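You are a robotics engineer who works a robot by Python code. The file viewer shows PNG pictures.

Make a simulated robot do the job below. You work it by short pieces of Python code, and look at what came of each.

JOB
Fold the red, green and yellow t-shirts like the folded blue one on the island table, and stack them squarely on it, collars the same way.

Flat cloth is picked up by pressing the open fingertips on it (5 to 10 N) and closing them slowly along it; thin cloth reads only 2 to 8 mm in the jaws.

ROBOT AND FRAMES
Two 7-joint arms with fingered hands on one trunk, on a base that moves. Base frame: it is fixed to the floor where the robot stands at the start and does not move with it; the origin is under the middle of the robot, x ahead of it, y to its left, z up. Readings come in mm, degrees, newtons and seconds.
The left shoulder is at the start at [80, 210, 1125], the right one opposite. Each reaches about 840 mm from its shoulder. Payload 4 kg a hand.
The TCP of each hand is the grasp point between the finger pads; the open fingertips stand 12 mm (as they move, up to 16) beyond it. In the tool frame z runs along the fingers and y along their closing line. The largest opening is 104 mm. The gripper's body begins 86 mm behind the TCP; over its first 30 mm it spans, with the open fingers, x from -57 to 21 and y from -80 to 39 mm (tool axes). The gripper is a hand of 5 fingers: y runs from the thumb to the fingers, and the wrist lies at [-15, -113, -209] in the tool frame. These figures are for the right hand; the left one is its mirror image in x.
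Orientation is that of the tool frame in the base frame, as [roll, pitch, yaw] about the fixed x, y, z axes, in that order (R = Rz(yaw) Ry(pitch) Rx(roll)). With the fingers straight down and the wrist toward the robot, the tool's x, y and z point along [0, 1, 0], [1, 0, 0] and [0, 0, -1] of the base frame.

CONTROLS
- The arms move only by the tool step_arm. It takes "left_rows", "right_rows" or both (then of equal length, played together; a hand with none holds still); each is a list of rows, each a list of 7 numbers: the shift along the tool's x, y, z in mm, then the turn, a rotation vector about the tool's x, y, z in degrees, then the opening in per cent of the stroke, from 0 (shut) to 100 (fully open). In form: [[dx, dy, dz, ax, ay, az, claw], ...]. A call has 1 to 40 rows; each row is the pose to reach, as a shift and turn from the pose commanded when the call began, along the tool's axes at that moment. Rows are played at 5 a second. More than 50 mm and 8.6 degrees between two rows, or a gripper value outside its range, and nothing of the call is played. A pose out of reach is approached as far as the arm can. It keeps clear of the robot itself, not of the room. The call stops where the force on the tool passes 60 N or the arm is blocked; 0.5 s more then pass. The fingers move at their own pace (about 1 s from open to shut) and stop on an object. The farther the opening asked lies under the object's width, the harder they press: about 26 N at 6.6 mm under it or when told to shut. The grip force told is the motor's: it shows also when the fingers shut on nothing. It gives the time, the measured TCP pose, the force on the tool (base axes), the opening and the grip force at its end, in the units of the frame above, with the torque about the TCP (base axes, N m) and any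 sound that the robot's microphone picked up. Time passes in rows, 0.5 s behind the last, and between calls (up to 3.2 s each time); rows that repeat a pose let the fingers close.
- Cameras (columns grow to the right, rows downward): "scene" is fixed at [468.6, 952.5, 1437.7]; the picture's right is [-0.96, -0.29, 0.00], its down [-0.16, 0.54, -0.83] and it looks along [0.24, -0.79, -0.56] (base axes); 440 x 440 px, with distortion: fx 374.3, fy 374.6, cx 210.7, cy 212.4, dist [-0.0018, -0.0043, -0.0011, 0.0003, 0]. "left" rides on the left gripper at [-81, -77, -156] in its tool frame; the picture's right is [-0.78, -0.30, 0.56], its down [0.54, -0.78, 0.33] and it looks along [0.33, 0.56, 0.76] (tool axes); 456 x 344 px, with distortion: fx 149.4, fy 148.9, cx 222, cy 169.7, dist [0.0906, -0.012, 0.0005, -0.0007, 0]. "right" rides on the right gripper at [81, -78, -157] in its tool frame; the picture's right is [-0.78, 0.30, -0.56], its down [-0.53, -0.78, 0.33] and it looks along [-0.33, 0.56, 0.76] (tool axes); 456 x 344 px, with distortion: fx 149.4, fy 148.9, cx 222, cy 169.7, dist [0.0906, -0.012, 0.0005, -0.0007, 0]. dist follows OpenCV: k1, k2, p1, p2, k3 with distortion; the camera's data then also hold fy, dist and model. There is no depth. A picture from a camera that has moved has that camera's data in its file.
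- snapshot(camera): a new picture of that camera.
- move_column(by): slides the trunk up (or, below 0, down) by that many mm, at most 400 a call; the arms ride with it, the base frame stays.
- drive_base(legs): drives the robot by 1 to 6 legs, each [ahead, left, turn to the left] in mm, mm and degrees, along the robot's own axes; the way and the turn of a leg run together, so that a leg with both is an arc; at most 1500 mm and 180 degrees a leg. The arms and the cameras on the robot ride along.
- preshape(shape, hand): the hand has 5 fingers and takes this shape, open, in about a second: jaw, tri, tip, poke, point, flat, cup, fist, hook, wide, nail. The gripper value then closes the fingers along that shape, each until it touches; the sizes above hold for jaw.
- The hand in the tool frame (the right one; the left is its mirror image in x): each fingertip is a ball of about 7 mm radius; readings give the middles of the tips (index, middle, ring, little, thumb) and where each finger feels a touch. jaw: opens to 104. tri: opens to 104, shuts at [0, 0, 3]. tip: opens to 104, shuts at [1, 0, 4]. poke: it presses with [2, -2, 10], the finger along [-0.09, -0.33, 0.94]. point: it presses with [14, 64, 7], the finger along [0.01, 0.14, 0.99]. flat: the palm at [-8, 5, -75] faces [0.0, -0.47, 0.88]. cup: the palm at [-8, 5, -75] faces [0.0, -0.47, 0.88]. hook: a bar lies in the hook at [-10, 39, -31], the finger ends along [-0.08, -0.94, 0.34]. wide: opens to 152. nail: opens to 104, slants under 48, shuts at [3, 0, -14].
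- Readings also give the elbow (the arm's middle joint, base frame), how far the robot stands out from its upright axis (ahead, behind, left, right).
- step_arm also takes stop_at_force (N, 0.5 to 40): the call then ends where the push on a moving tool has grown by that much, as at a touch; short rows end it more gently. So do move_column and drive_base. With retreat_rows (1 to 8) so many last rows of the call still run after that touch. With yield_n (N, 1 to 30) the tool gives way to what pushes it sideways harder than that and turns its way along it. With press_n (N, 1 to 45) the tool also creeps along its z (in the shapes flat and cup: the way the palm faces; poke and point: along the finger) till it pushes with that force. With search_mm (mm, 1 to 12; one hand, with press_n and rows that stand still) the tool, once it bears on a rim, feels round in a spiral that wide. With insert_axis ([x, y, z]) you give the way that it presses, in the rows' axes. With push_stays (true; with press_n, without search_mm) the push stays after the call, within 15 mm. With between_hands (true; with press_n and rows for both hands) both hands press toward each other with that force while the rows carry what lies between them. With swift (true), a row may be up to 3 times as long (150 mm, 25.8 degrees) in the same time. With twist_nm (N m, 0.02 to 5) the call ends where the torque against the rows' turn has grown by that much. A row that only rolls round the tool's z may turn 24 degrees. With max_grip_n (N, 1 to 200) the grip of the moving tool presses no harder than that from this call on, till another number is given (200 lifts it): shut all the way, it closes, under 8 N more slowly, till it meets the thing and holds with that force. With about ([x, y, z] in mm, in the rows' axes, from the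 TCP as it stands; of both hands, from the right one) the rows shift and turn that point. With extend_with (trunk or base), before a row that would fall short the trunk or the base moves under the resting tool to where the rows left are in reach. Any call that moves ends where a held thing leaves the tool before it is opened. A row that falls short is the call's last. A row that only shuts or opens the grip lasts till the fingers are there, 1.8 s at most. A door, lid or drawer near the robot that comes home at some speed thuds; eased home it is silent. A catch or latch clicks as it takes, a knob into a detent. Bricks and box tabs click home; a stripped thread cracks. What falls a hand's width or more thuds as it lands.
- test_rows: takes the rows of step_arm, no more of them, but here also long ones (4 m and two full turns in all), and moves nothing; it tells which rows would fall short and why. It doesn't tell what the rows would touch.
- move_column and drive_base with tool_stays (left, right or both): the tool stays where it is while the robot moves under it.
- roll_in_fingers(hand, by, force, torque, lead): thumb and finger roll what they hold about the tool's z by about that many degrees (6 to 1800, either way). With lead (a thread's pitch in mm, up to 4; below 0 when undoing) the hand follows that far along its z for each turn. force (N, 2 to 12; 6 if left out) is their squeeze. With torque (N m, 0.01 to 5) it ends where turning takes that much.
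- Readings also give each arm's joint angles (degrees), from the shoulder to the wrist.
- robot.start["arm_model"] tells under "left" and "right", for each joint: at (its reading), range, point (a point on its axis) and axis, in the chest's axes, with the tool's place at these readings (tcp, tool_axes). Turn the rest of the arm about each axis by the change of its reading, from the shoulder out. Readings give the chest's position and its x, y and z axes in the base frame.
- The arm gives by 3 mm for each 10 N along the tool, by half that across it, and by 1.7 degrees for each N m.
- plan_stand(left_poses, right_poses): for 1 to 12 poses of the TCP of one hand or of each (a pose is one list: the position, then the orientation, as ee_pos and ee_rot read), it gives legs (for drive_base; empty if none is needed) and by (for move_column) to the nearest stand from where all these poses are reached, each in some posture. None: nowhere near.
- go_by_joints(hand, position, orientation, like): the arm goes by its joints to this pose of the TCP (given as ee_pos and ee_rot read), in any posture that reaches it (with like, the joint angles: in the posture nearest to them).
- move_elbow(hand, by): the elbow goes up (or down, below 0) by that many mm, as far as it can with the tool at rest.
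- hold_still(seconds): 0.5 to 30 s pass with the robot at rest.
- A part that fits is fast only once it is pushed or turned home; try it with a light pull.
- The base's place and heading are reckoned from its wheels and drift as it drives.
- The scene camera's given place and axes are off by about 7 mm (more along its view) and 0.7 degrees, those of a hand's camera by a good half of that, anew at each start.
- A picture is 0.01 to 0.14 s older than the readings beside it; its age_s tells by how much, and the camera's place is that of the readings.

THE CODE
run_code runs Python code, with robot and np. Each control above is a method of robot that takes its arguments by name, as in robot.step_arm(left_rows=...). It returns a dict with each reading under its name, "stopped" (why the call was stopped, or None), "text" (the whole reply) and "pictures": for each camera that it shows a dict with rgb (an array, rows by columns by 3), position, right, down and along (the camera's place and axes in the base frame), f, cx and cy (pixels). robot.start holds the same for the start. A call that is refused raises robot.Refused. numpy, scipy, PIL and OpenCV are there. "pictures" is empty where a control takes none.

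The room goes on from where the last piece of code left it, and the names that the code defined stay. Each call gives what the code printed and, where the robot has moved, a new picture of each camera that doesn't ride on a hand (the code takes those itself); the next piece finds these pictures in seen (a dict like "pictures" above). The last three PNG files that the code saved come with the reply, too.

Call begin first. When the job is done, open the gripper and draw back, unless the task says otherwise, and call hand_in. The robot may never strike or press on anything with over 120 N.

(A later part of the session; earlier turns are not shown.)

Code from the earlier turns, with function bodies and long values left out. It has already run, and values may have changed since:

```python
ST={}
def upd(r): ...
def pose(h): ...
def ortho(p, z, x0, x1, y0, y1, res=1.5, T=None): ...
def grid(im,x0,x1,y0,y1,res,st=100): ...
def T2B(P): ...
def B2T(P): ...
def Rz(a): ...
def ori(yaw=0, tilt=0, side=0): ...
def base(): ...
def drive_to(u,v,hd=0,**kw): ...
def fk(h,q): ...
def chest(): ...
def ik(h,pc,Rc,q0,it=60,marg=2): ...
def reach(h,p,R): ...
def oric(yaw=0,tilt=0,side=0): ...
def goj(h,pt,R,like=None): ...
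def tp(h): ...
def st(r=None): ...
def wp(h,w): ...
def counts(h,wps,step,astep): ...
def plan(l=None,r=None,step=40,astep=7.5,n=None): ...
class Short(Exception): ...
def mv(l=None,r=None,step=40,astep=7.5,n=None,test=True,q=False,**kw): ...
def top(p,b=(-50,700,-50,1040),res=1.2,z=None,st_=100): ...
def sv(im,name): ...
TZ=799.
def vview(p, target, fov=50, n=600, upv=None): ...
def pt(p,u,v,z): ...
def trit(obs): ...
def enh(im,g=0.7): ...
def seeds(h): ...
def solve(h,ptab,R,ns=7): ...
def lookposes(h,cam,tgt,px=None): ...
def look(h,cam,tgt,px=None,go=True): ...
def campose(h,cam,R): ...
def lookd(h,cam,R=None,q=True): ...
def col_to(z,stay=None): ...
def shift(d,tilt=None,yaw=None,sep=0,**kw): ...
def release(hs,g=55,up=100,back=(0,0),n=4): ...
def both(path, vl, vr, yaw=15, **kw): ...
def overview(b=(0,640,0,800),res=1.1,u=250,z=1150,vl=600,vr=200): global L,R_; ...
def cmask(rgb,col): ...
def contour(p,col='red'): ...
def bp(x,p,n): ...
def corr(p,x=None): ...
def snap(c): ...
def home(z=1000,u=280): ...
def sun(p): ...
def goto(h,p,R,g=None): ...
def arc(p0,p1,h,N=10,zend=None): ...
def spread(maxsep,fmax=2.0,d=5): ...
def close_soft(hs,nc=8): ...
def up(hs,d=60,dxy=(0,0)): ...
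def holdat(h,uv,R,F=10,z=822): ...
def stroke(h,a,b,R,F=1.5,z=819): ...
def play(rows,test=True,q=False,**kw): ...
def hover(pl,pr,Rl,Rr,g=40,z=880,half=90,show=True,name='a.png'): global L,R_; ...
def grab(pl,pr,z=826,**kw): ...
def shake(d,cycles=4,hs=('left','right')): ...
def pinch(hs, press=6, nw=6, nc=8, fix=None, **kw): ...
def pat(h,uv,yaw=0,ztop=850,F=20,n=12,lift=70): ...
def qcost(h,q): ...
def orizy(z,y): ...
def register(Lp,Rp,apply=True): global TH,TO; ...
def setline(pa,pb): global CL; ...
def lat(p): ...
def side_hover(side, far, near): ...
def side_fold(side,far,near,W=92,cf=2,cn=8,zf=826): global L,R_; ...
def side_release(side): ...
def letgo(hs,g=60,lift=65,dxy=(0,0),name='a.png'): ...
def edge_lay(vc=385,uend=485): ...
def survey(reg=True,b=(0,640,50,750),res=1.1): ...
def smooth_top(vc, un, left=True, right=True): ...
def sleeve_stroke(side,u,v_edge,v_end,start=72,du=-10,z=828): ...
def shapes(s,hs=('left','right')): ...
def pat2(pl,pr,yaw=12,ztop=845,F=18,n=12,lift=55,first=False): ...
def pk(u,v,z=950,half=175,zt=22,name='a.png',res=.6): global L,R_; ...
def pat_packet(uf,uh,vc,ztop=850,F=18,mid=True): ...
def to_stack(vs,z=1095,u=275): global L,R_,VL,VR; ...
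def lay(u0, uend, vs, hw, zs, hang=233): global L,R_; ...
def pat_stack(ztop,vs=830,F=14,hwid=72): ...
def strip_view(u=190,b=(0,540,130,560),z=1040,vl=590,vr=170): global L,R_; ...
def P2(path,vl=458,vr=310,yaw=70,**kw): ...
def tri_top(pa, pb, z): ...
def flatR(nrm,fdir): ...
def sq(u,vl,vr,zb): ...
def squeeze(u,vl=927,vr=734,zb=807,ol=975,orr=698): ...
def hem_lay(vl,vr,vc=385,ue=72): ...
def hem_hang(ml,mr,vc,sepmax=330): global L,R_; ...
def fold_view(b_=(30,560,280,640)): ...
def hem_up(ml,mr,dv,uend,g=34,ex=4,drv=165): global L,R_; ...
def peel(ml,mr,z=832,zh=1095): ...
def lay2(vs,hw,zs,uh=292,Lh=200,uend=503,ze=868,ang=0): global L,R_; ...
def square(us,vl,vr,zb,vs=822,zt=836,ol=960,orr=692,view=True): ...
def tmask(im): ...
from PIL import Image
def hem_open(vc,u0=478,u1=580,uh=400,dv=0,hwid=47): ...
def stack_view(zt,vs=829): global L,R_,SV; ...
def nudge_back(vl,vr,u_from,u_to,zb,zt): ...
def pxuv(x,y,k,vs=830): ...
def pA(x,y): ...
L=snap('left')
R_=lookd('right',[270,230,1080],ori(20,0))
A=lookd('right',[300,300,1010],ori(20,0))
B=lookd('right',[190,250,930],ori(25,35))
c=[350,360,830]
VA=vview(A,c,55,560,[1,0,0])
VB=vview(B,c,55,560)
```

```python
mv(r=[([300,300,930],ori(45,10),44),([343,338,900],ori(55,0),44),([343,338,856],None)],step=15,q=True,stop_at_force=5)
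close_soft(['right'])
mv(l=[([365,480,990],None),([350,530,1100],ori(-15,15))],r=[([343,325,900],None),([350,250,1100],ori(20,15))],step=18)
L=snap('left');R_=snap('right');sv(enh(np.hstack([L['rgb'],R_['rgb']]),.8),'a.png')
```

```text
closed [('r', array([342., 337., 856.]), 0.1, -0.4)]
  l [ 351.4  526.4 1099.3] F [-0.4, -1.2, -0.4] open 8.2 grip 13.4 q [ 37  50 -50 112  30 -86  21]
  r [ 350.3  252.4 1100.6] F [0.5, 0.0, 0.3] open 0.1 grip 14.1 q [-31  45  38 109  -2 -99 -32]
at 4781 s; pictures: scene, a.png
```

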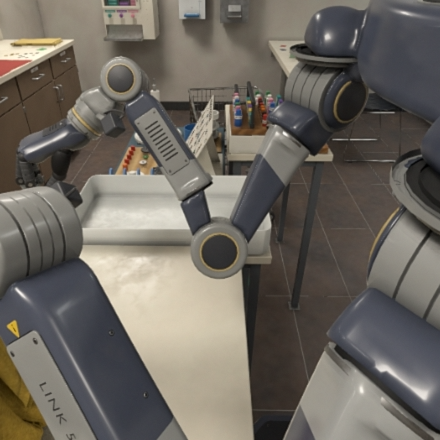

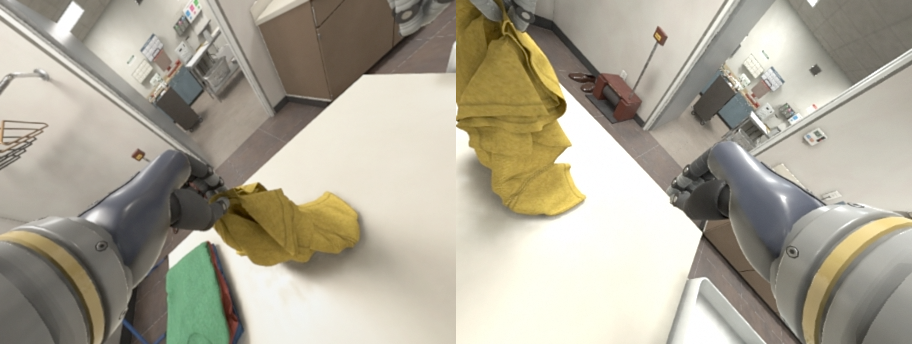

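```python
mv(r=[([250,120,1100],ori(20,15),60)],q=True)
col_to(1440)
mv(l=[([370,470,1480],ori(-15,48))],step=25,q=True)
shake([40,0,30],3,hs=('left',));upd(robot.hold_still(seconds=2))
A=look('right',[110,230,1180],[370,470,1150]);B=look('right',[330,120,1180],[370,470,1150])
VA=vview(A,[370,470,1150],70,640);VB=vview(B,[370,470,1150],70,640)
sv(enh(np.hstack([VA['rgb'][:,100:540],VB['rgb'][:,100:540]]),.85),'a.png')
```

```text
look right 0.5 [ 302.  248. 1165.] [-30. -13.  37. 102. 105. -37. -96.]
look right 3.2 [ 372.  260. 1054.] [  7.  45.  43.  25.  42. -90. -43.]
at 4803 s; pictures: scene, a.png
```

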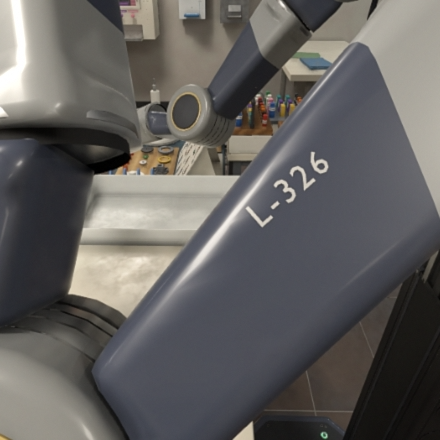

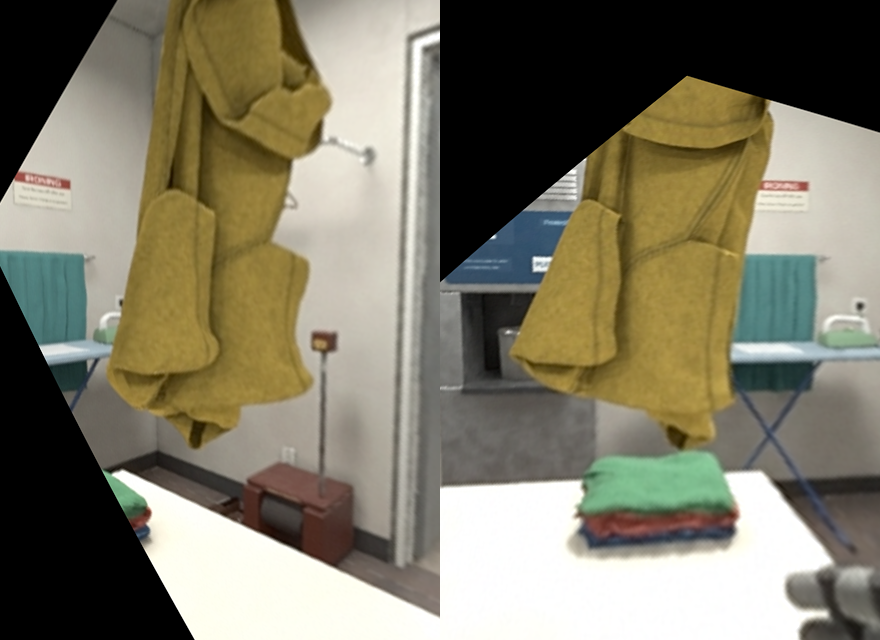

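```python
mv(r=[([230,60,1150],ori(30,20))],q=True)
goto('right',[200,-20,1150],ori(10,10),44)
mv(l=[([390,170,1440],ori(-25,45))],step=25,q=True);upd(robot.hold_still(seconds=1.5))
mv(l=[([390,170,1320],ori(-25,33)),([392,230,1240],ori(-22,26)),([395,380,1100],ori(-20,16))],step=20,q=True)
col_to(1290,stay='left')
mv(l=[([400,520,960],ori(-15,8)),([400,600,870],ori(-15,5)),([400,615,835],ori(-15,5))],step=18)
R_=lookd('right',[280,250,1100],ori(20,0));sv(enh(top(R_,(200,600,60,660),.7,z=TZ+15,st_=50),.9),'a.png')
```

```text
l [401.3 614.5 832.6] F [0.4, -0.9, 0.1] open 7.8 grip 13.6 q [ 49  35 -67  70  35 -43  -4]
  r [ 199.4  -20.  1001.1] F [-0.6, 0.1, 0.5] open 45.0 grip 0.0 q [  17   21   44  110   31 -106  -58]
at 4829 s; pictures: scene, a.png
```

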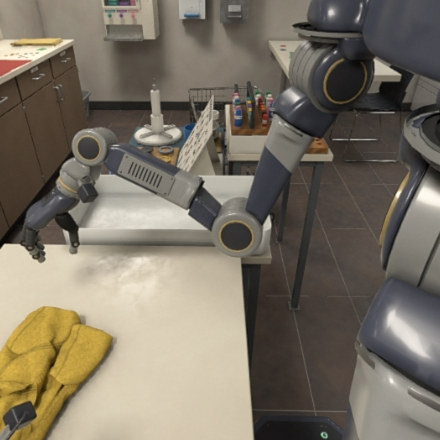

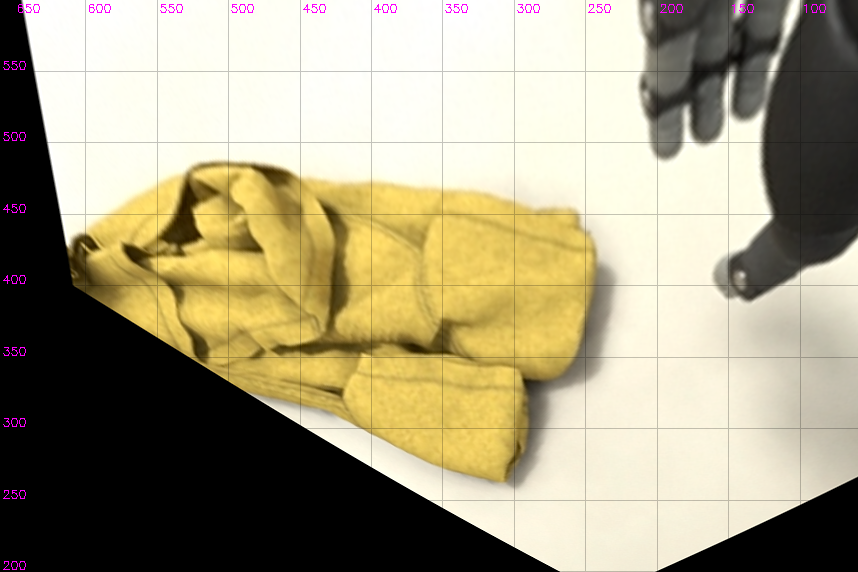

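```python
letgo(['left'],g=60,lift=130,name='b.png')
mv(l=[([330,470,960],ori(-25,0))],r=[([340,150,960],ori(20,0))],q=True)
L=snap('left');R_=snap('right');c=[370,310,825];VA=vview(L,c,50,560,[1,0,0]);VB=vview(R_,c,50,560,[1,0,0])
sv(enh(np.hstack([VA['rgb'],VB['rgb']]),.9),'a.png')
```

```text
at 4836 s; pictures: scene, b.png, a.png
```

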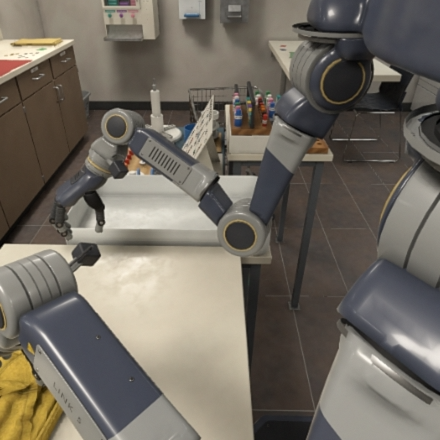

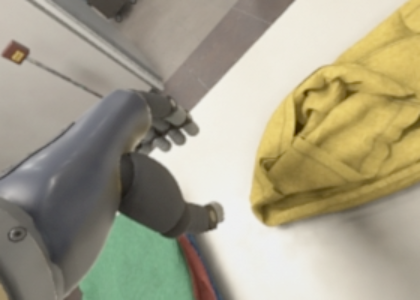

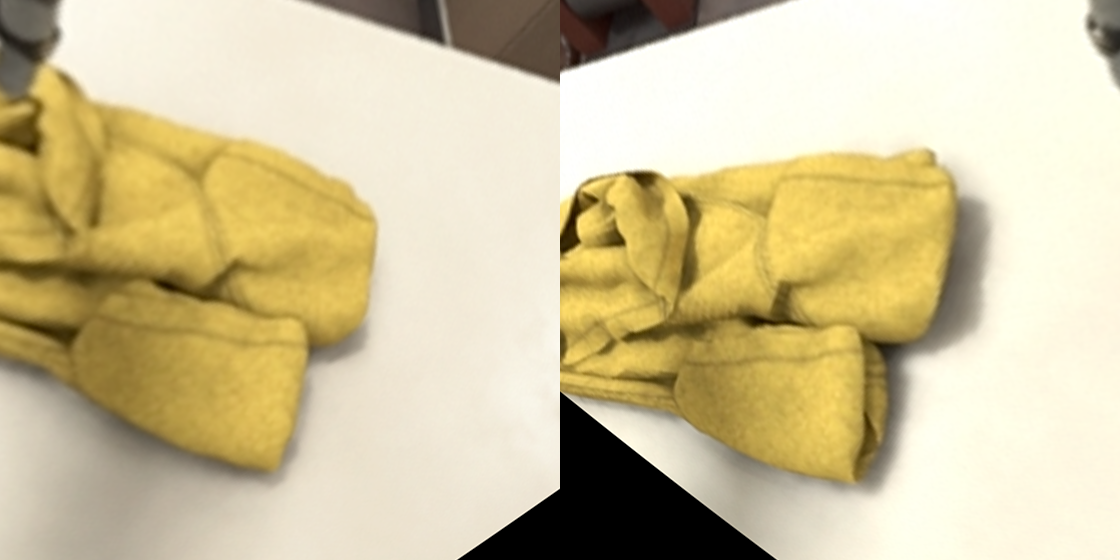

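```python
for nm,a,b in [('S1cuff',(302,322),(295,327)),('S1near',(275,470),(293,482)),('S1arm',(138,281),(152,326)),('S2cuff',(374,212),(388,176)),('S2arm',(238,141),(240,158)),('S2near',(352,338),(358,340))]:
    print(nm,trit([(VA,*a),(VB,*b)]))
```

```text
S1cuff (array([341.4, 299.6, 831.3]), [2.2, 2.2])
S1near (array([265.1, 307.9, 812.3]), [2.0, 2.0])
S1arm (array([353.1, 389.5, 828.4]), [2.0, 2.0])
S2cuff (array([426. , 245.5, 825.3]), [2.1, 2.1])
S2arm (array([459.3, 337.7, 824.1]), [0.8, 0.8])
S2near (array([334.4, 267.4, 827.7]), [4.7, 4.7])
at 4836 s; pictures: none, as the robot has not moved
```

```python
mv(r=[([420,262,890],ori(60,0),48)],q=True)
mv(r=[([420,262,822],None)],step=12,q=True,stop_at_force=5)
close_soft(['right'])
mv(r=[([425,250,850],None),([440,190,890],ori(35,5))],step=12,q=True,test=False)
mv(l=[([322,320,900],ori(-55,0),48)],q=True)
L=snap('left');sv(enh(top(L,(220,470,200,450),.5,z=828,st_=50),.9),'a.png');st()
```

```text
closed [('r', array([421., 263., 823.]), 11.1, 1.1)]
  l [323.2 318.  902.5] F [0.1, -0.2, 0.2] open 49.5 grip 0.1 q [ 14  48 -71  74  46 -56  -4]
  r [439.7 189.5 890.3] F [0.4, 0.1, -0.6] open 8.0 grip 14.3 q [ -4  39  25  59  19 -70 -58]
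at 4848 s; pictures: scene, a.png
```

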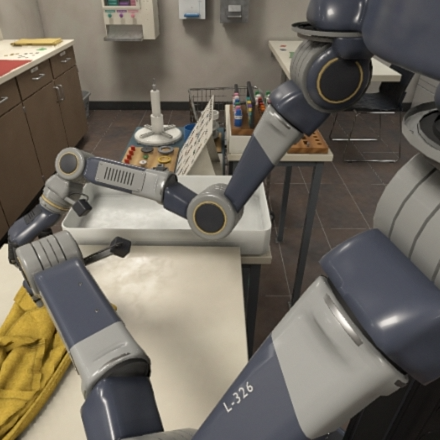

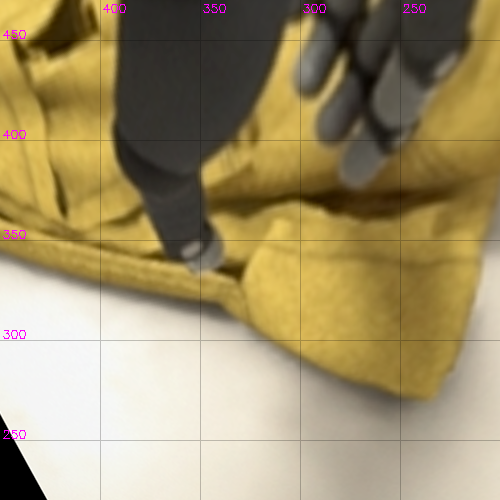

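```python
mv(r=[([455,190,915],ori(80,5))],q=True)
mv(l=[([330,250,900],ori(-60,0),48)],q=True)
L=snap('left');sv(enh(top(L,(220,470,130,380),.5,z=828,st_=50),.9),'a.png');st()
```

```text
l [329.2 251.4 897.6] F [0.9, -0.9, 0.0] open 49.8 grip 0.0 q [  0  52 -67  61  51 -51  -6]
  r [456.2 189.2 913.5] F [0.6, -0.3, -0.5] open 7.8 grip 14.2 q [  11   71   18    3   26  -80 -102]
at 4851 s; pictures: scene, a.png
```

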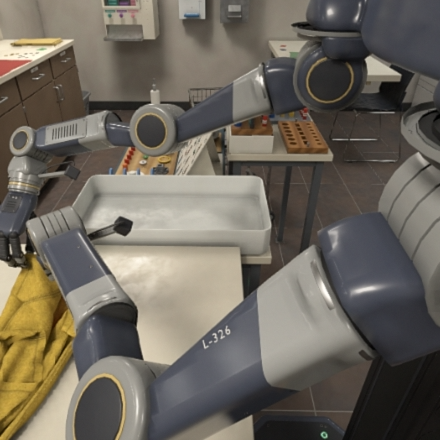

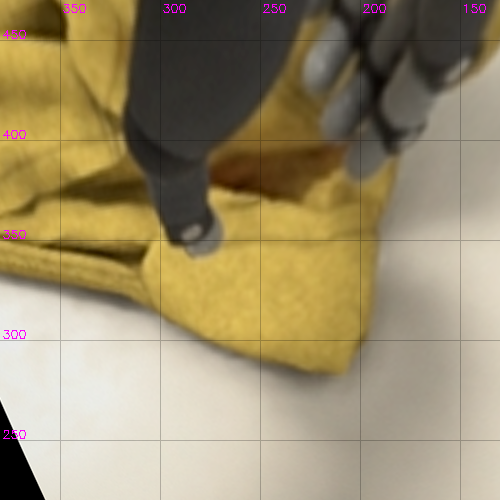

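```python
mv(l=[([342,214,880],ori(-68,0)),([342,214,826],None)],step=12,q=True,stop_at_force=5)
close_soft(['left'])
if ST['left_opening']>3:
    mv(l=[([335,230,880],None),([330,380,1000],ori(-40,5)),([350,520,1080],ori(-15,12))],r=[([455,190,930],None),([400,190,1010],ori(45,8)),([350,220,1080],ori(15,12))],step=18)
    col_to(1440)
    both([(330,1360,30)],560,215,yaw=10,step=25,q=True)
    spread(500,fmax=1.5,d=12)
L=snap('left');R_=snap('right');sv(enh(np.hstack([L['rgb'],R_['rgb']]),.8),'a.png');st()
```

```text
closed [('l', array([344., 213., 828.]), 8.5, -0.5)]
  l [ 347.   522.1 1078.5] F [0.6, 0.0, 0.1] open 6.1 grip 14.2 q [ 43  47 -61 110  30 -79  23]
  r [ 348.8  220.6 1080.5] F [-0.3, 0.5, -0.4] open 7.7 grip 14.0 q [-18  33  25 108   5 -93 -22]
 sep 345 T 2.6;
  l [ 329.4  560.5 1359. ] F [1.0, -2.5, -1.0] open 6.1 grip 14.0 q [ 46  54 -50 124  30 -83  28]
  r [ 329.   216.2 1360.4] F [-1.5, 2.5, -0.8] open 7.1 grip 14.2 q [-18  42  23 123   4 -98 -18]
at 4870 s; pictures: scene, a.png
```

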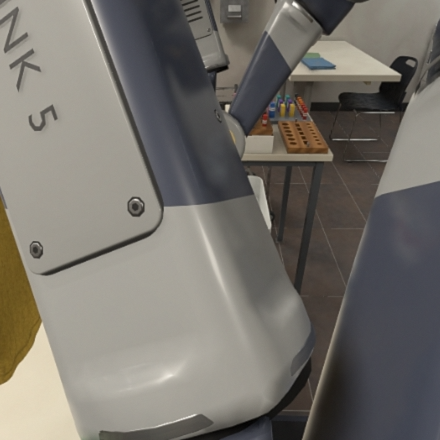

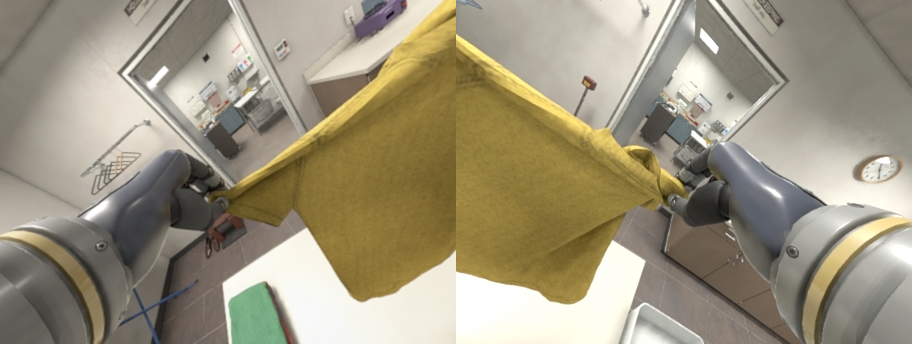

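```python
shift([0,0,0],sep=-10,q=True)
shake([50,0,25],4)
edge_lay(390,520)
survey(b=(0,640,80,700),res=.9)
```

```text
base [-545.9  389.6   -0.2] None
base [-178.5  393.3   -0.1] None
  l [520.1 553.  824.1] F [0.6, -0.9, -0.3] open 6.1 grip 13.3 q [ 26  40 -62  59 -11 -30  53]
  r [521.4 226.  824. ] F [-0.5, 1.8, 1.0] open 7.0 grip 13.4 q [-10  30  11  58  -6 -26   1]
far edge angle 0.42, corner (634,0), n 106 0
at 4906 s; pictures: scene, a.png
```

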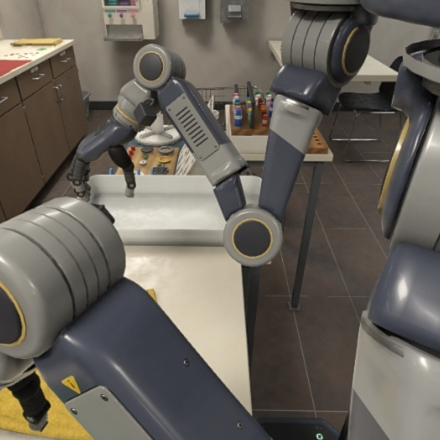

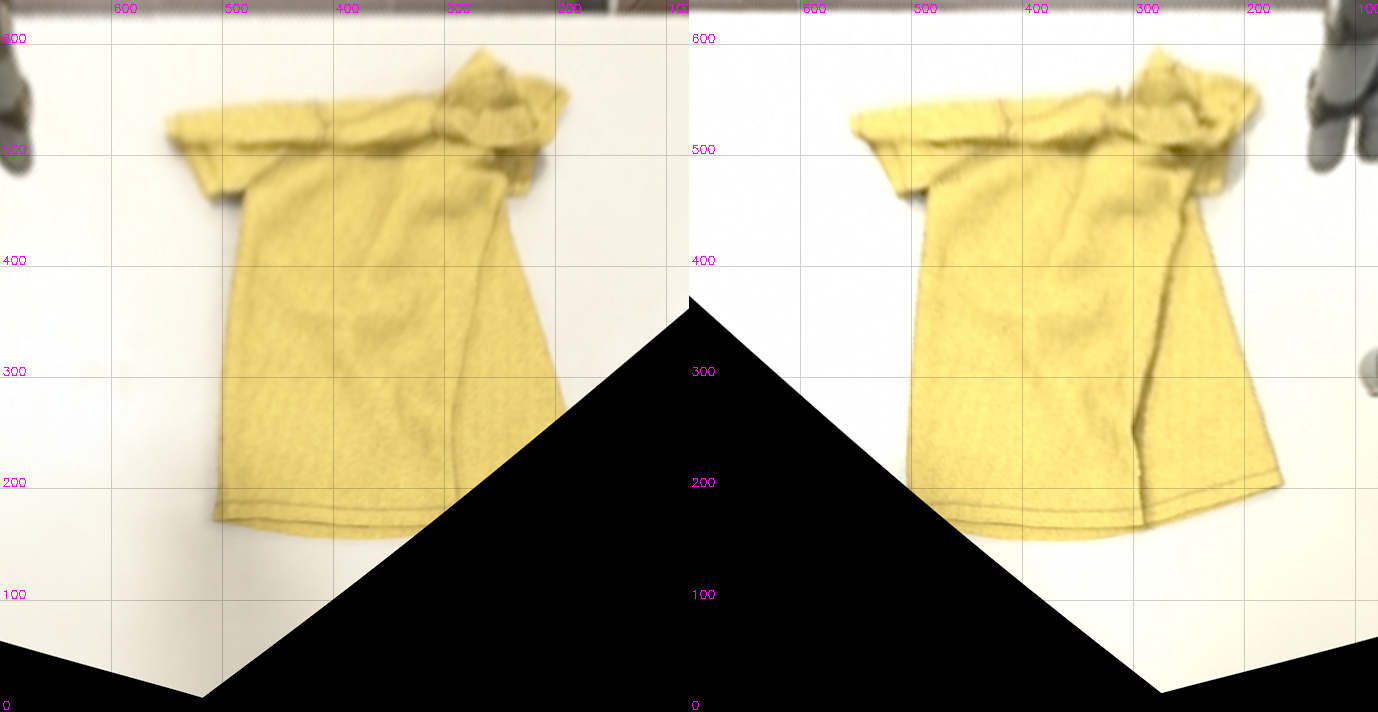

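```python
drive_to(-290,350);col_to(1260)
hem_hang((190,488),(216,188),385)
ok=ST['left_opening']>2 and ST['right_opening']>2
Image.open('a.png').save('d.png')
if ok:
    h=(tp('left')[1]-tp('right')[1])/2-3
    hem_lay(390+h,390-h,vc=390)
    drive_to(-240,390)
    col_to(1330);home();mv(l=[([200,600,1060],ori(-10,0))],r=[([200,180,1060],ori(10,0))],q=True)
    L=snap('left');R_=snap('right');register(L,R_)
    sv(enh(np.hstack([top(L,(0,640,80,700),.9,st_=50),top(R_,(0,640,80,700),.9,st_=50)]),.9),'a.png')
```

```text
base [-291.7  349.3   -0. ] None
pinched [('l', array([196., 487., 810.]), 10.4, 7.9), ('r', array([221., 191., 811.]), 3.7, 7.9)]
  l [ 247.5  480.8 1046.2] F [-0.2, 0.3, 0.3] open 7.7 grip 14.1 q [ 40  42 -58 112  24 -80  21]
  r [ 249.2  185.2 1047.7] F [0.0, -0.7, -0.3] open 3.3 grip 14.2 q [-38  38  51 112  -3 -91 -36]
 sep 296 T -0.1; sep 309 T 0.3; sep 322 T -0.0; sep 329 T 0.3;
  l [ 246.6  550.2 1369.4] F [-0.2, 0.1, -0.4] open 7.6 grip 14.4 q [ 51  48 -44 122  38 -74  14]
  r [ 245.7  219.4 1369.9] F [0.3, -0.3, 0.2] open 3.2 grip 14.0 q [-40  49  45 123  -3 -91 -33]
base [-176.   394.3    0.2] None
  l [ 72.3 552.8 820.8] F [0.7, -0.4, 0.4] open 6.5 grip 14.1 q [ 54 -25 -27  80  28 -34 -68]
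  r [ 74.7 226.1 820.3] F [0.3, 0.1, -0.4] open 3.5 grip 14.1 q [-47 -23  23  79   3 -22  11]
base [-243.9  391.     0.1] None
far edge angle -0.08, corner (627,0), n 106 0
at 4971 s; pictures: scene, d.png, b.png, a.png
```

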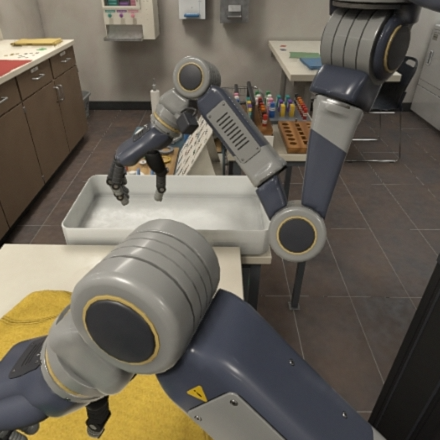

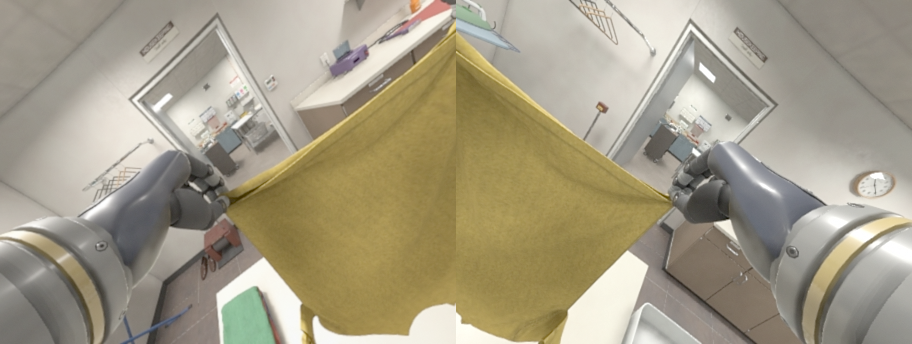

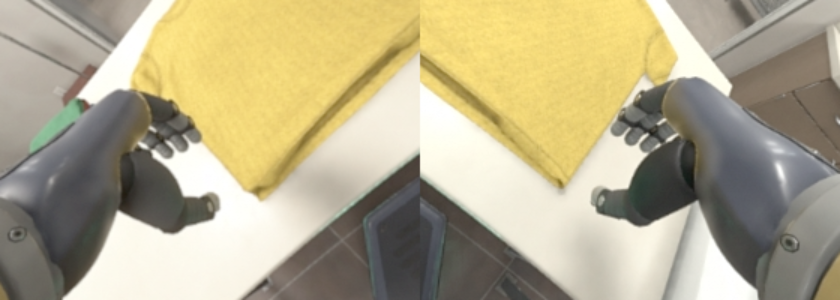

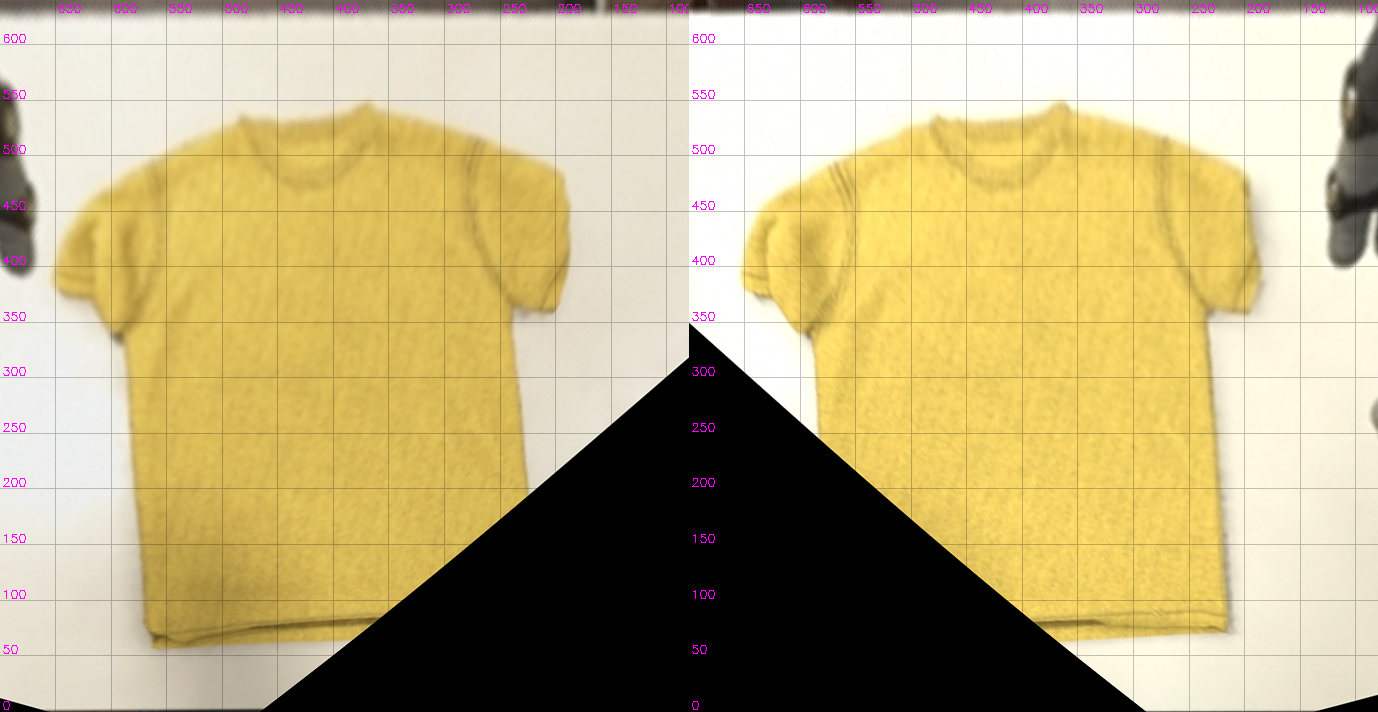

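```python
drive_to(-175,415);col_to(1240)
A=lookd('right',[430,400,940],ori(20,10));sv(enh(vview(A,[500,423,802],60,500,[1,0,0])['rgb'][80:420],.9),'b.png')
setline((66,391),(535,423));print(CL)
far=(438,613);near=(86,562)
side_hover(1,far,near);st()
```

```text
base [-173.6  411.7    0.3] None
(array([ 66., 391.]), array([0.99768041, 0.06807201]), array([-0.06807201,  0.99768041]), np.float64(3.90325738214017))
  l [436.4 613.2 901.5] F [-0.8, -0.2, 0.9] open 31.7 grip 0.1 q [ 29  64 -56  43  84 -79 -74]
  r [ 84.9 562.2 901.2] F [-0.5, -0.3, -0.4] open 32.4 grip 0.1 q [-54  14   1 106  18 -87 -27]
at 4989 s; pictures: scene, b.png, a.png
```

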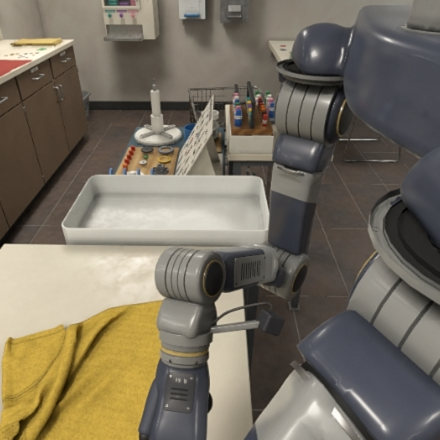

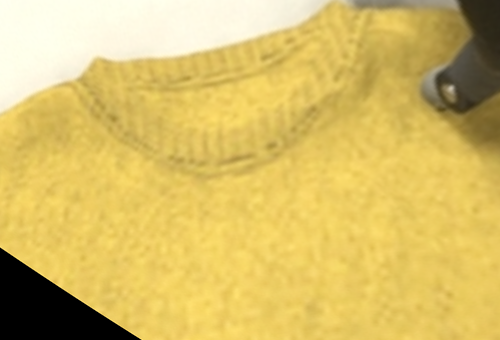

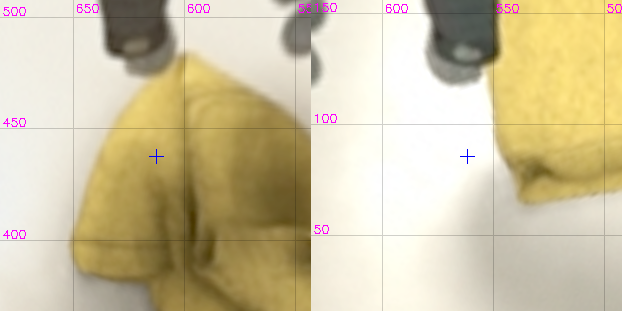

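```python
print(campose('right',[430,400,940],ori(20,10)))
_lookd=lookd
def lookd(h,cam,R=None,q=True):
    p=campose(h,cam,ori(0,0) if R is None else R);assert p[2]>860,('too low',p)
    return _lookd(h,cam,R,q)
up(['left','right'],100)
drive_to(-240,400);col_to(1330);home();mv(l=[([200,600,1060],ori(-10,0))],r=[([200,180,1060],ori(10,0))],q=True)
L=snap('left');R_=snap('right')
sv(enh(np.hstack([top(L,(0,640,80,700),.9,st_=50),top(R_,(0,640,80,700),.9,st_=50)]),.9),'a.png')
```

```text
[555.50474278 359.48159106 798.92974064]
base [-242.6  398.9   -0.3] None
at 5001 s; pictures: scene, a.png
```

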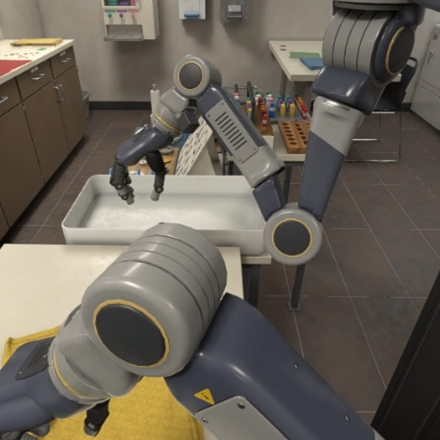

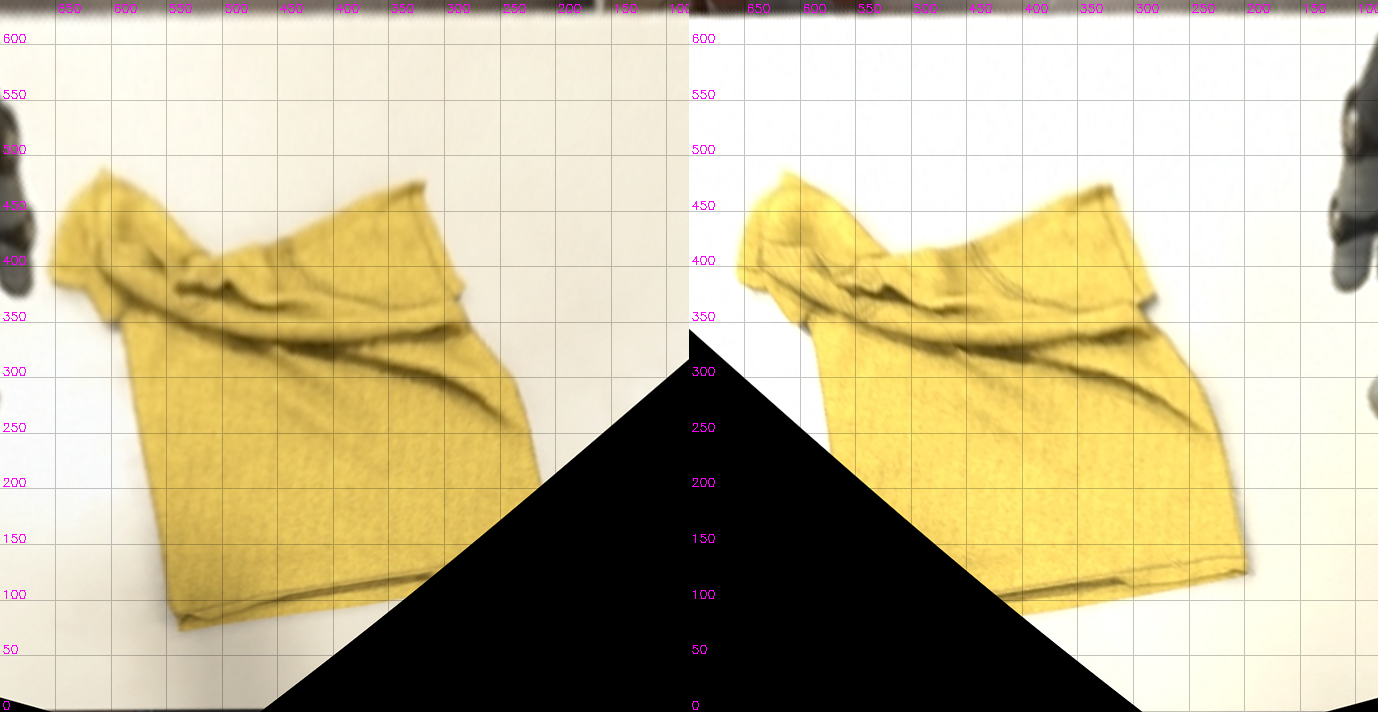

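```python
drive_to(-340,370);col_to(1260)
hem_hang((97,524),(140,217),385)
ok=ST['left_opening']>2 and ST['right_opening']>2
if ok:
    h=(tp('left')[1]-tp('right')[1])/2-3
    hem_lay(390+h,390-h,vc=390)
    drive_to(-240,390)
    col_to(1330);home();mv(l=[([200,600,1060],ori(-10,0))],r=[([200,180,1060],ori(10,0))],q=True)
    L=snap('left');R_=snap('right');register(L,R_)
    sv(enh(np.hstack([top(L,(0,640,80,700),.9,st_=50),top(R_,(0,640,80,700),.9,st_=50)]),.9),'a.png')
```

```text
base [-334.3  368.7    0.1] None
pinched [('l', array([100., 521., 810.]), 11.2, 6.8), ('r', array([144., 219., 810.]), 11.4, 6.8)]
  l [ 205.8  516.5 1045.4] F [0.1, -0.1, 0.2] open 7.4 grip 13.8 q [ 41  41 -56 111  26 -78  17]
  r [ 206.9  215.2 1044.8] F [0.2, 0.5, -0.4] open 10.6 grip 14.4 q [-39  39  52 110  -4 -90 -35]
 sep 296 T 0.0; sep 307 T -0.1; sep 319 T 0.7; sep 330 T 1.1;
  l [ 205.1  550.2 1369.8] F [-0.1, -2.2, 0.7] open 6.3 grip 14.3 q [ 46  49 -44 121  34 -75  17]
  r [ 206.4  220.2 1369.6] F [-0.3, 1.3, -0.2] open 10.7 grip 14.2 q [-37  50  47 122   0 -92 -36]
base [-176.4  392.     0. ] None
  l [ 72.6 552.  821.3] F [0.4, -0.2, 0.0] open 6.1 grip 13.7 q [ 54 -24 -28  79  28 -34 -67]
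  r [ 73.4 227.5 821.7] F [-1.3, 0.2, -1.1] open 10.7 grip 13.3 q [-49 -22  25  79   3 -22  11]
base [-237.   386.4    0.2] None
far edge angle 0.35, corner (632,0), n 106 0
at 5064 s; pictures: scene, c.png, b.png, a.png
```

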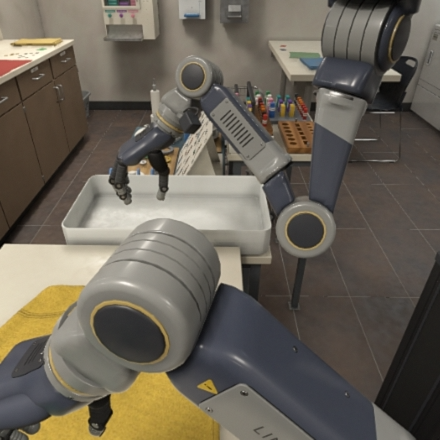

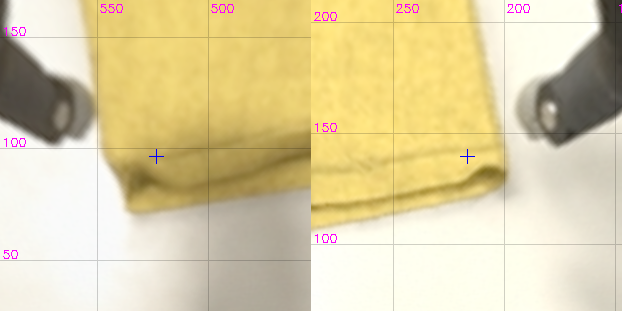

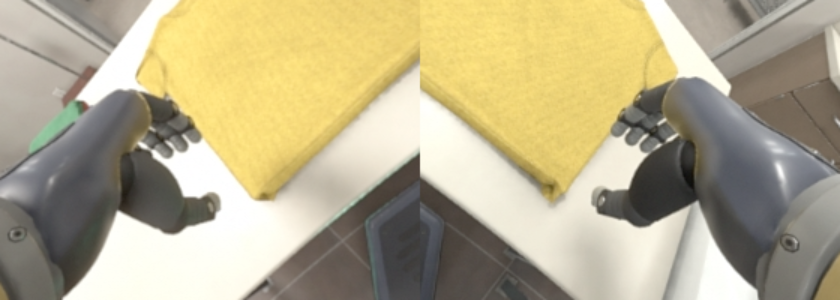

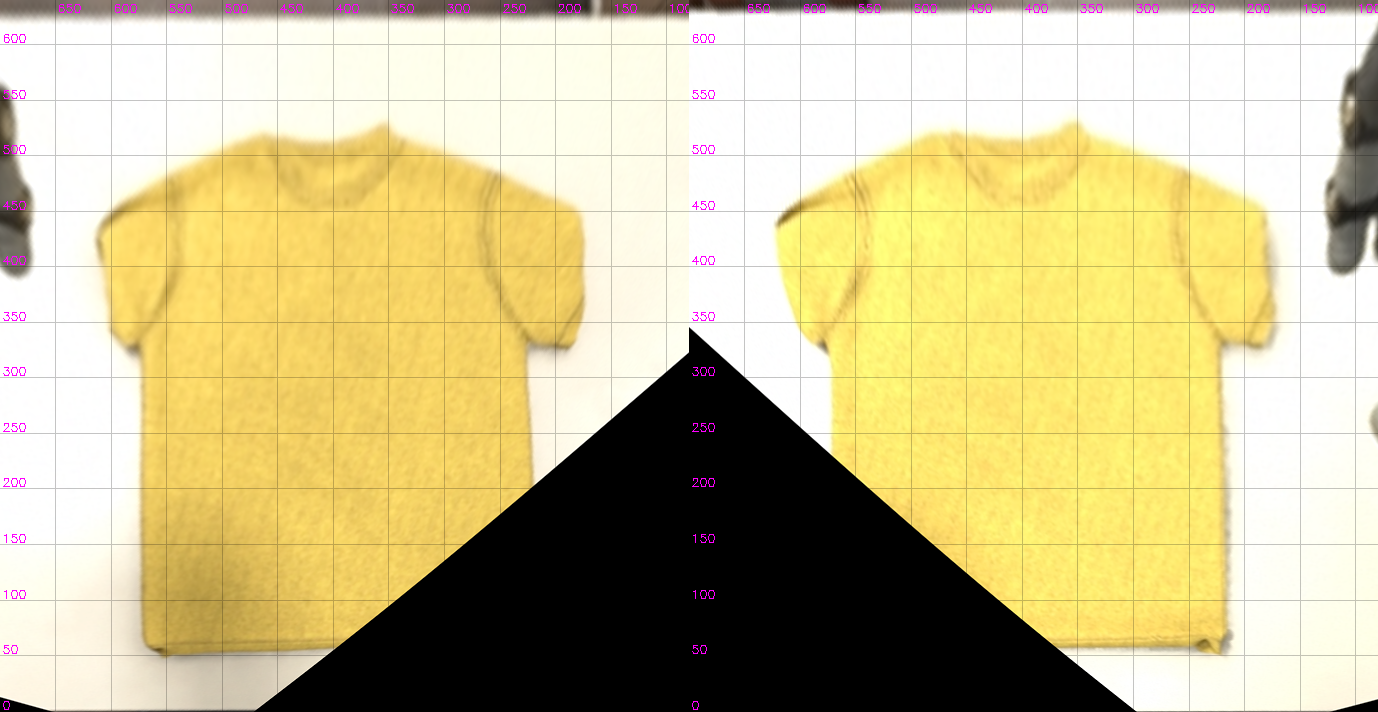

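```python
setline((54,394),(520,402))
drive_to(-185,400);col_to(1240)
far=(426,592);near=(80,565)
side_hover(1,far,near)
Image.open('a.png').save('b.png')
side_fold(1,far,near,W=85,cf=0,cn=-15)
fold_view((30,560,230,590))
```

```text
base [-189.   397.8   -0. ] None
pinched [('l', array([428., 578., 812.]), 7.6, 6.2), ('r', array([ 79., 551., 811.]), 9.0, 5.8)]
left d 170 land [429. 401.]
right d 149 land [ 83. 386.]
  l [429.7 400.9 822.9] F [0.9, -0.4, 0.4] open 7.5 grip 14.5 q [ -6  66 -57  18  75 -65 -65]
  r [ 81.9 385.2 821.1] F [0.3, 0.8, -0.6] open 4.6 grip 13.5 q [-38 -22  21 110  61 -67 -75]
at 5090 s; pictures: scene, b.png, a.png
```

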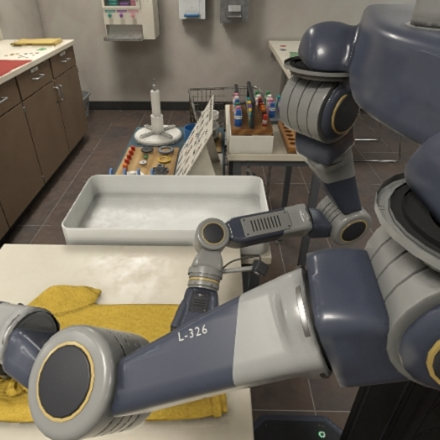

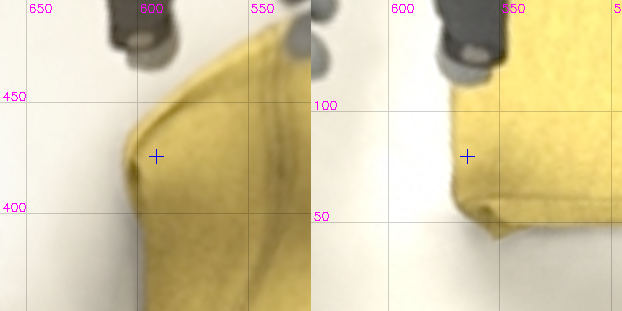

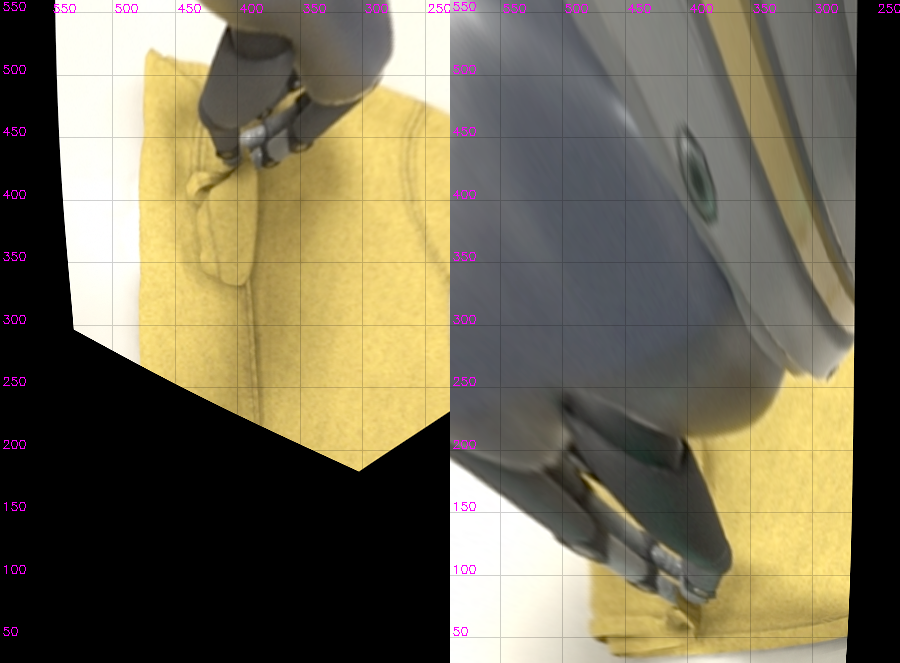

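```python
up(['right'],6)
letgo(['left','right'],g=42,lift=110,dxy={'left':(0,0),'right':(0,0)},name='b.png')
drive_to(-230,400);strip_view(u=150,b=(0,560,150,570),z=1030,vl=590,vr=190)
```

```text
base [-232.7  398.5   -0.1] None
at 5105 s; pictures: scene, b.png, a.png
```

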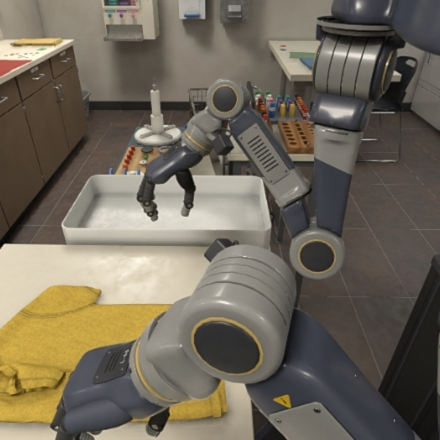

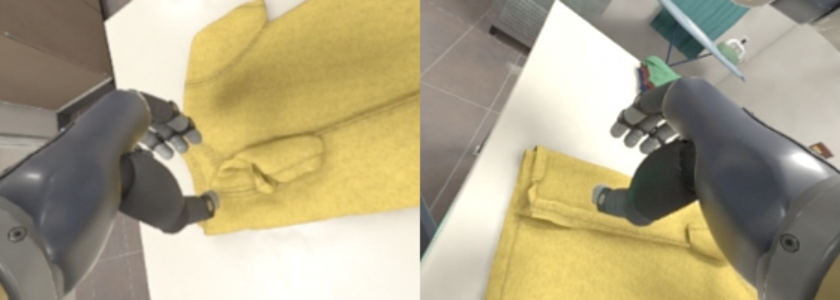

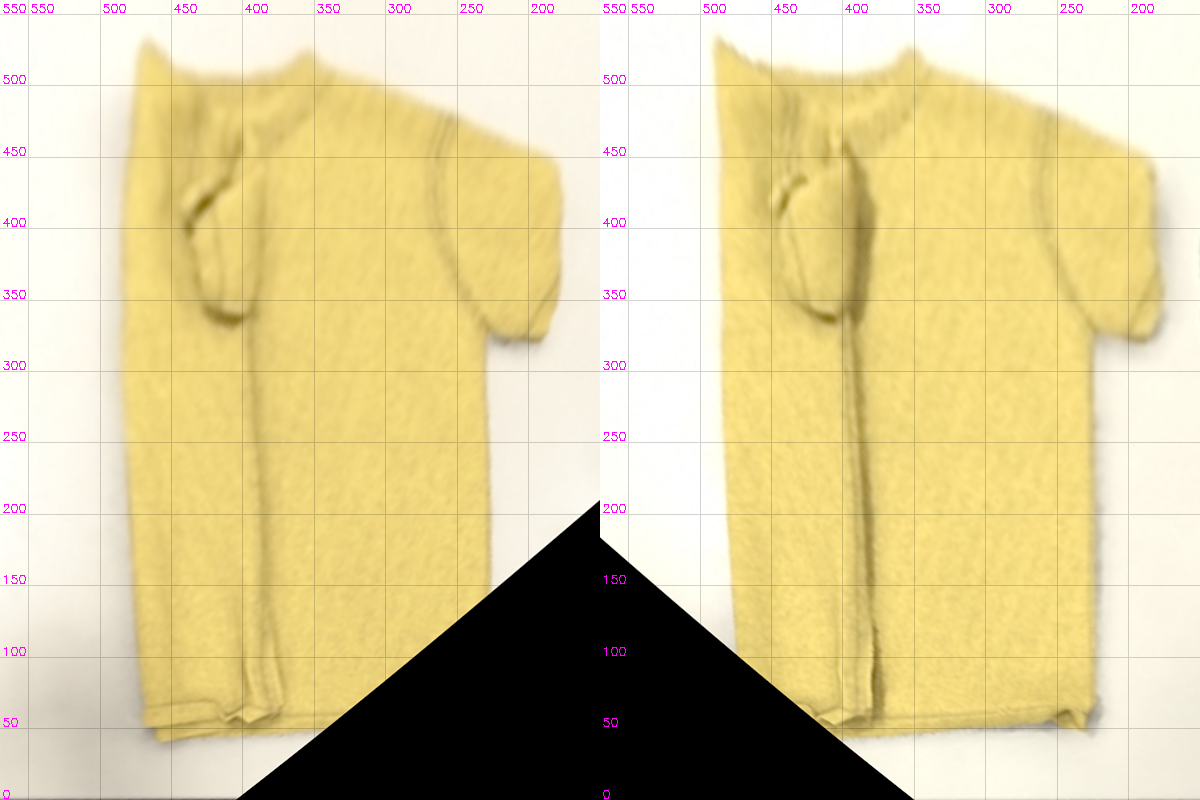

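```python
setline((50,397),(520,401))
drive_to(-190,400);col_to(1240)
far=(430,199);near=(82,232)
side_hover(-1,far,near)
Image.open('a.png').save('b.png')
side_fold(-1,far,near,W=85,cf=5,cn=-9,zf=834)
fold_view((30,560,230,590))
```

```text
base [-184.6  402.4   -0.2] None
pinched [('l', array([ 80., 241., 812.]), 8.3, 7.8), ('r', array([432., 211., 812.]), 9.9, 5.8)]
right d 179 land [428. 399.]
left d 143 land [ 81. 389.]
  l [ 80.5 391.5 819.9] F [0.5, -0.8, 0.6] open 6.3 grip 13.8 q [ 18 -24 -21 110  48 -78 -85]
  r [430.1 401.5 829.8] F [-0.6, -0.8, 0.1] open 6.7 grip 14.1 q [-20  65  36  17  -8 -73 -77]
at 5131 s; pictures: scene, b.png, a.png
```

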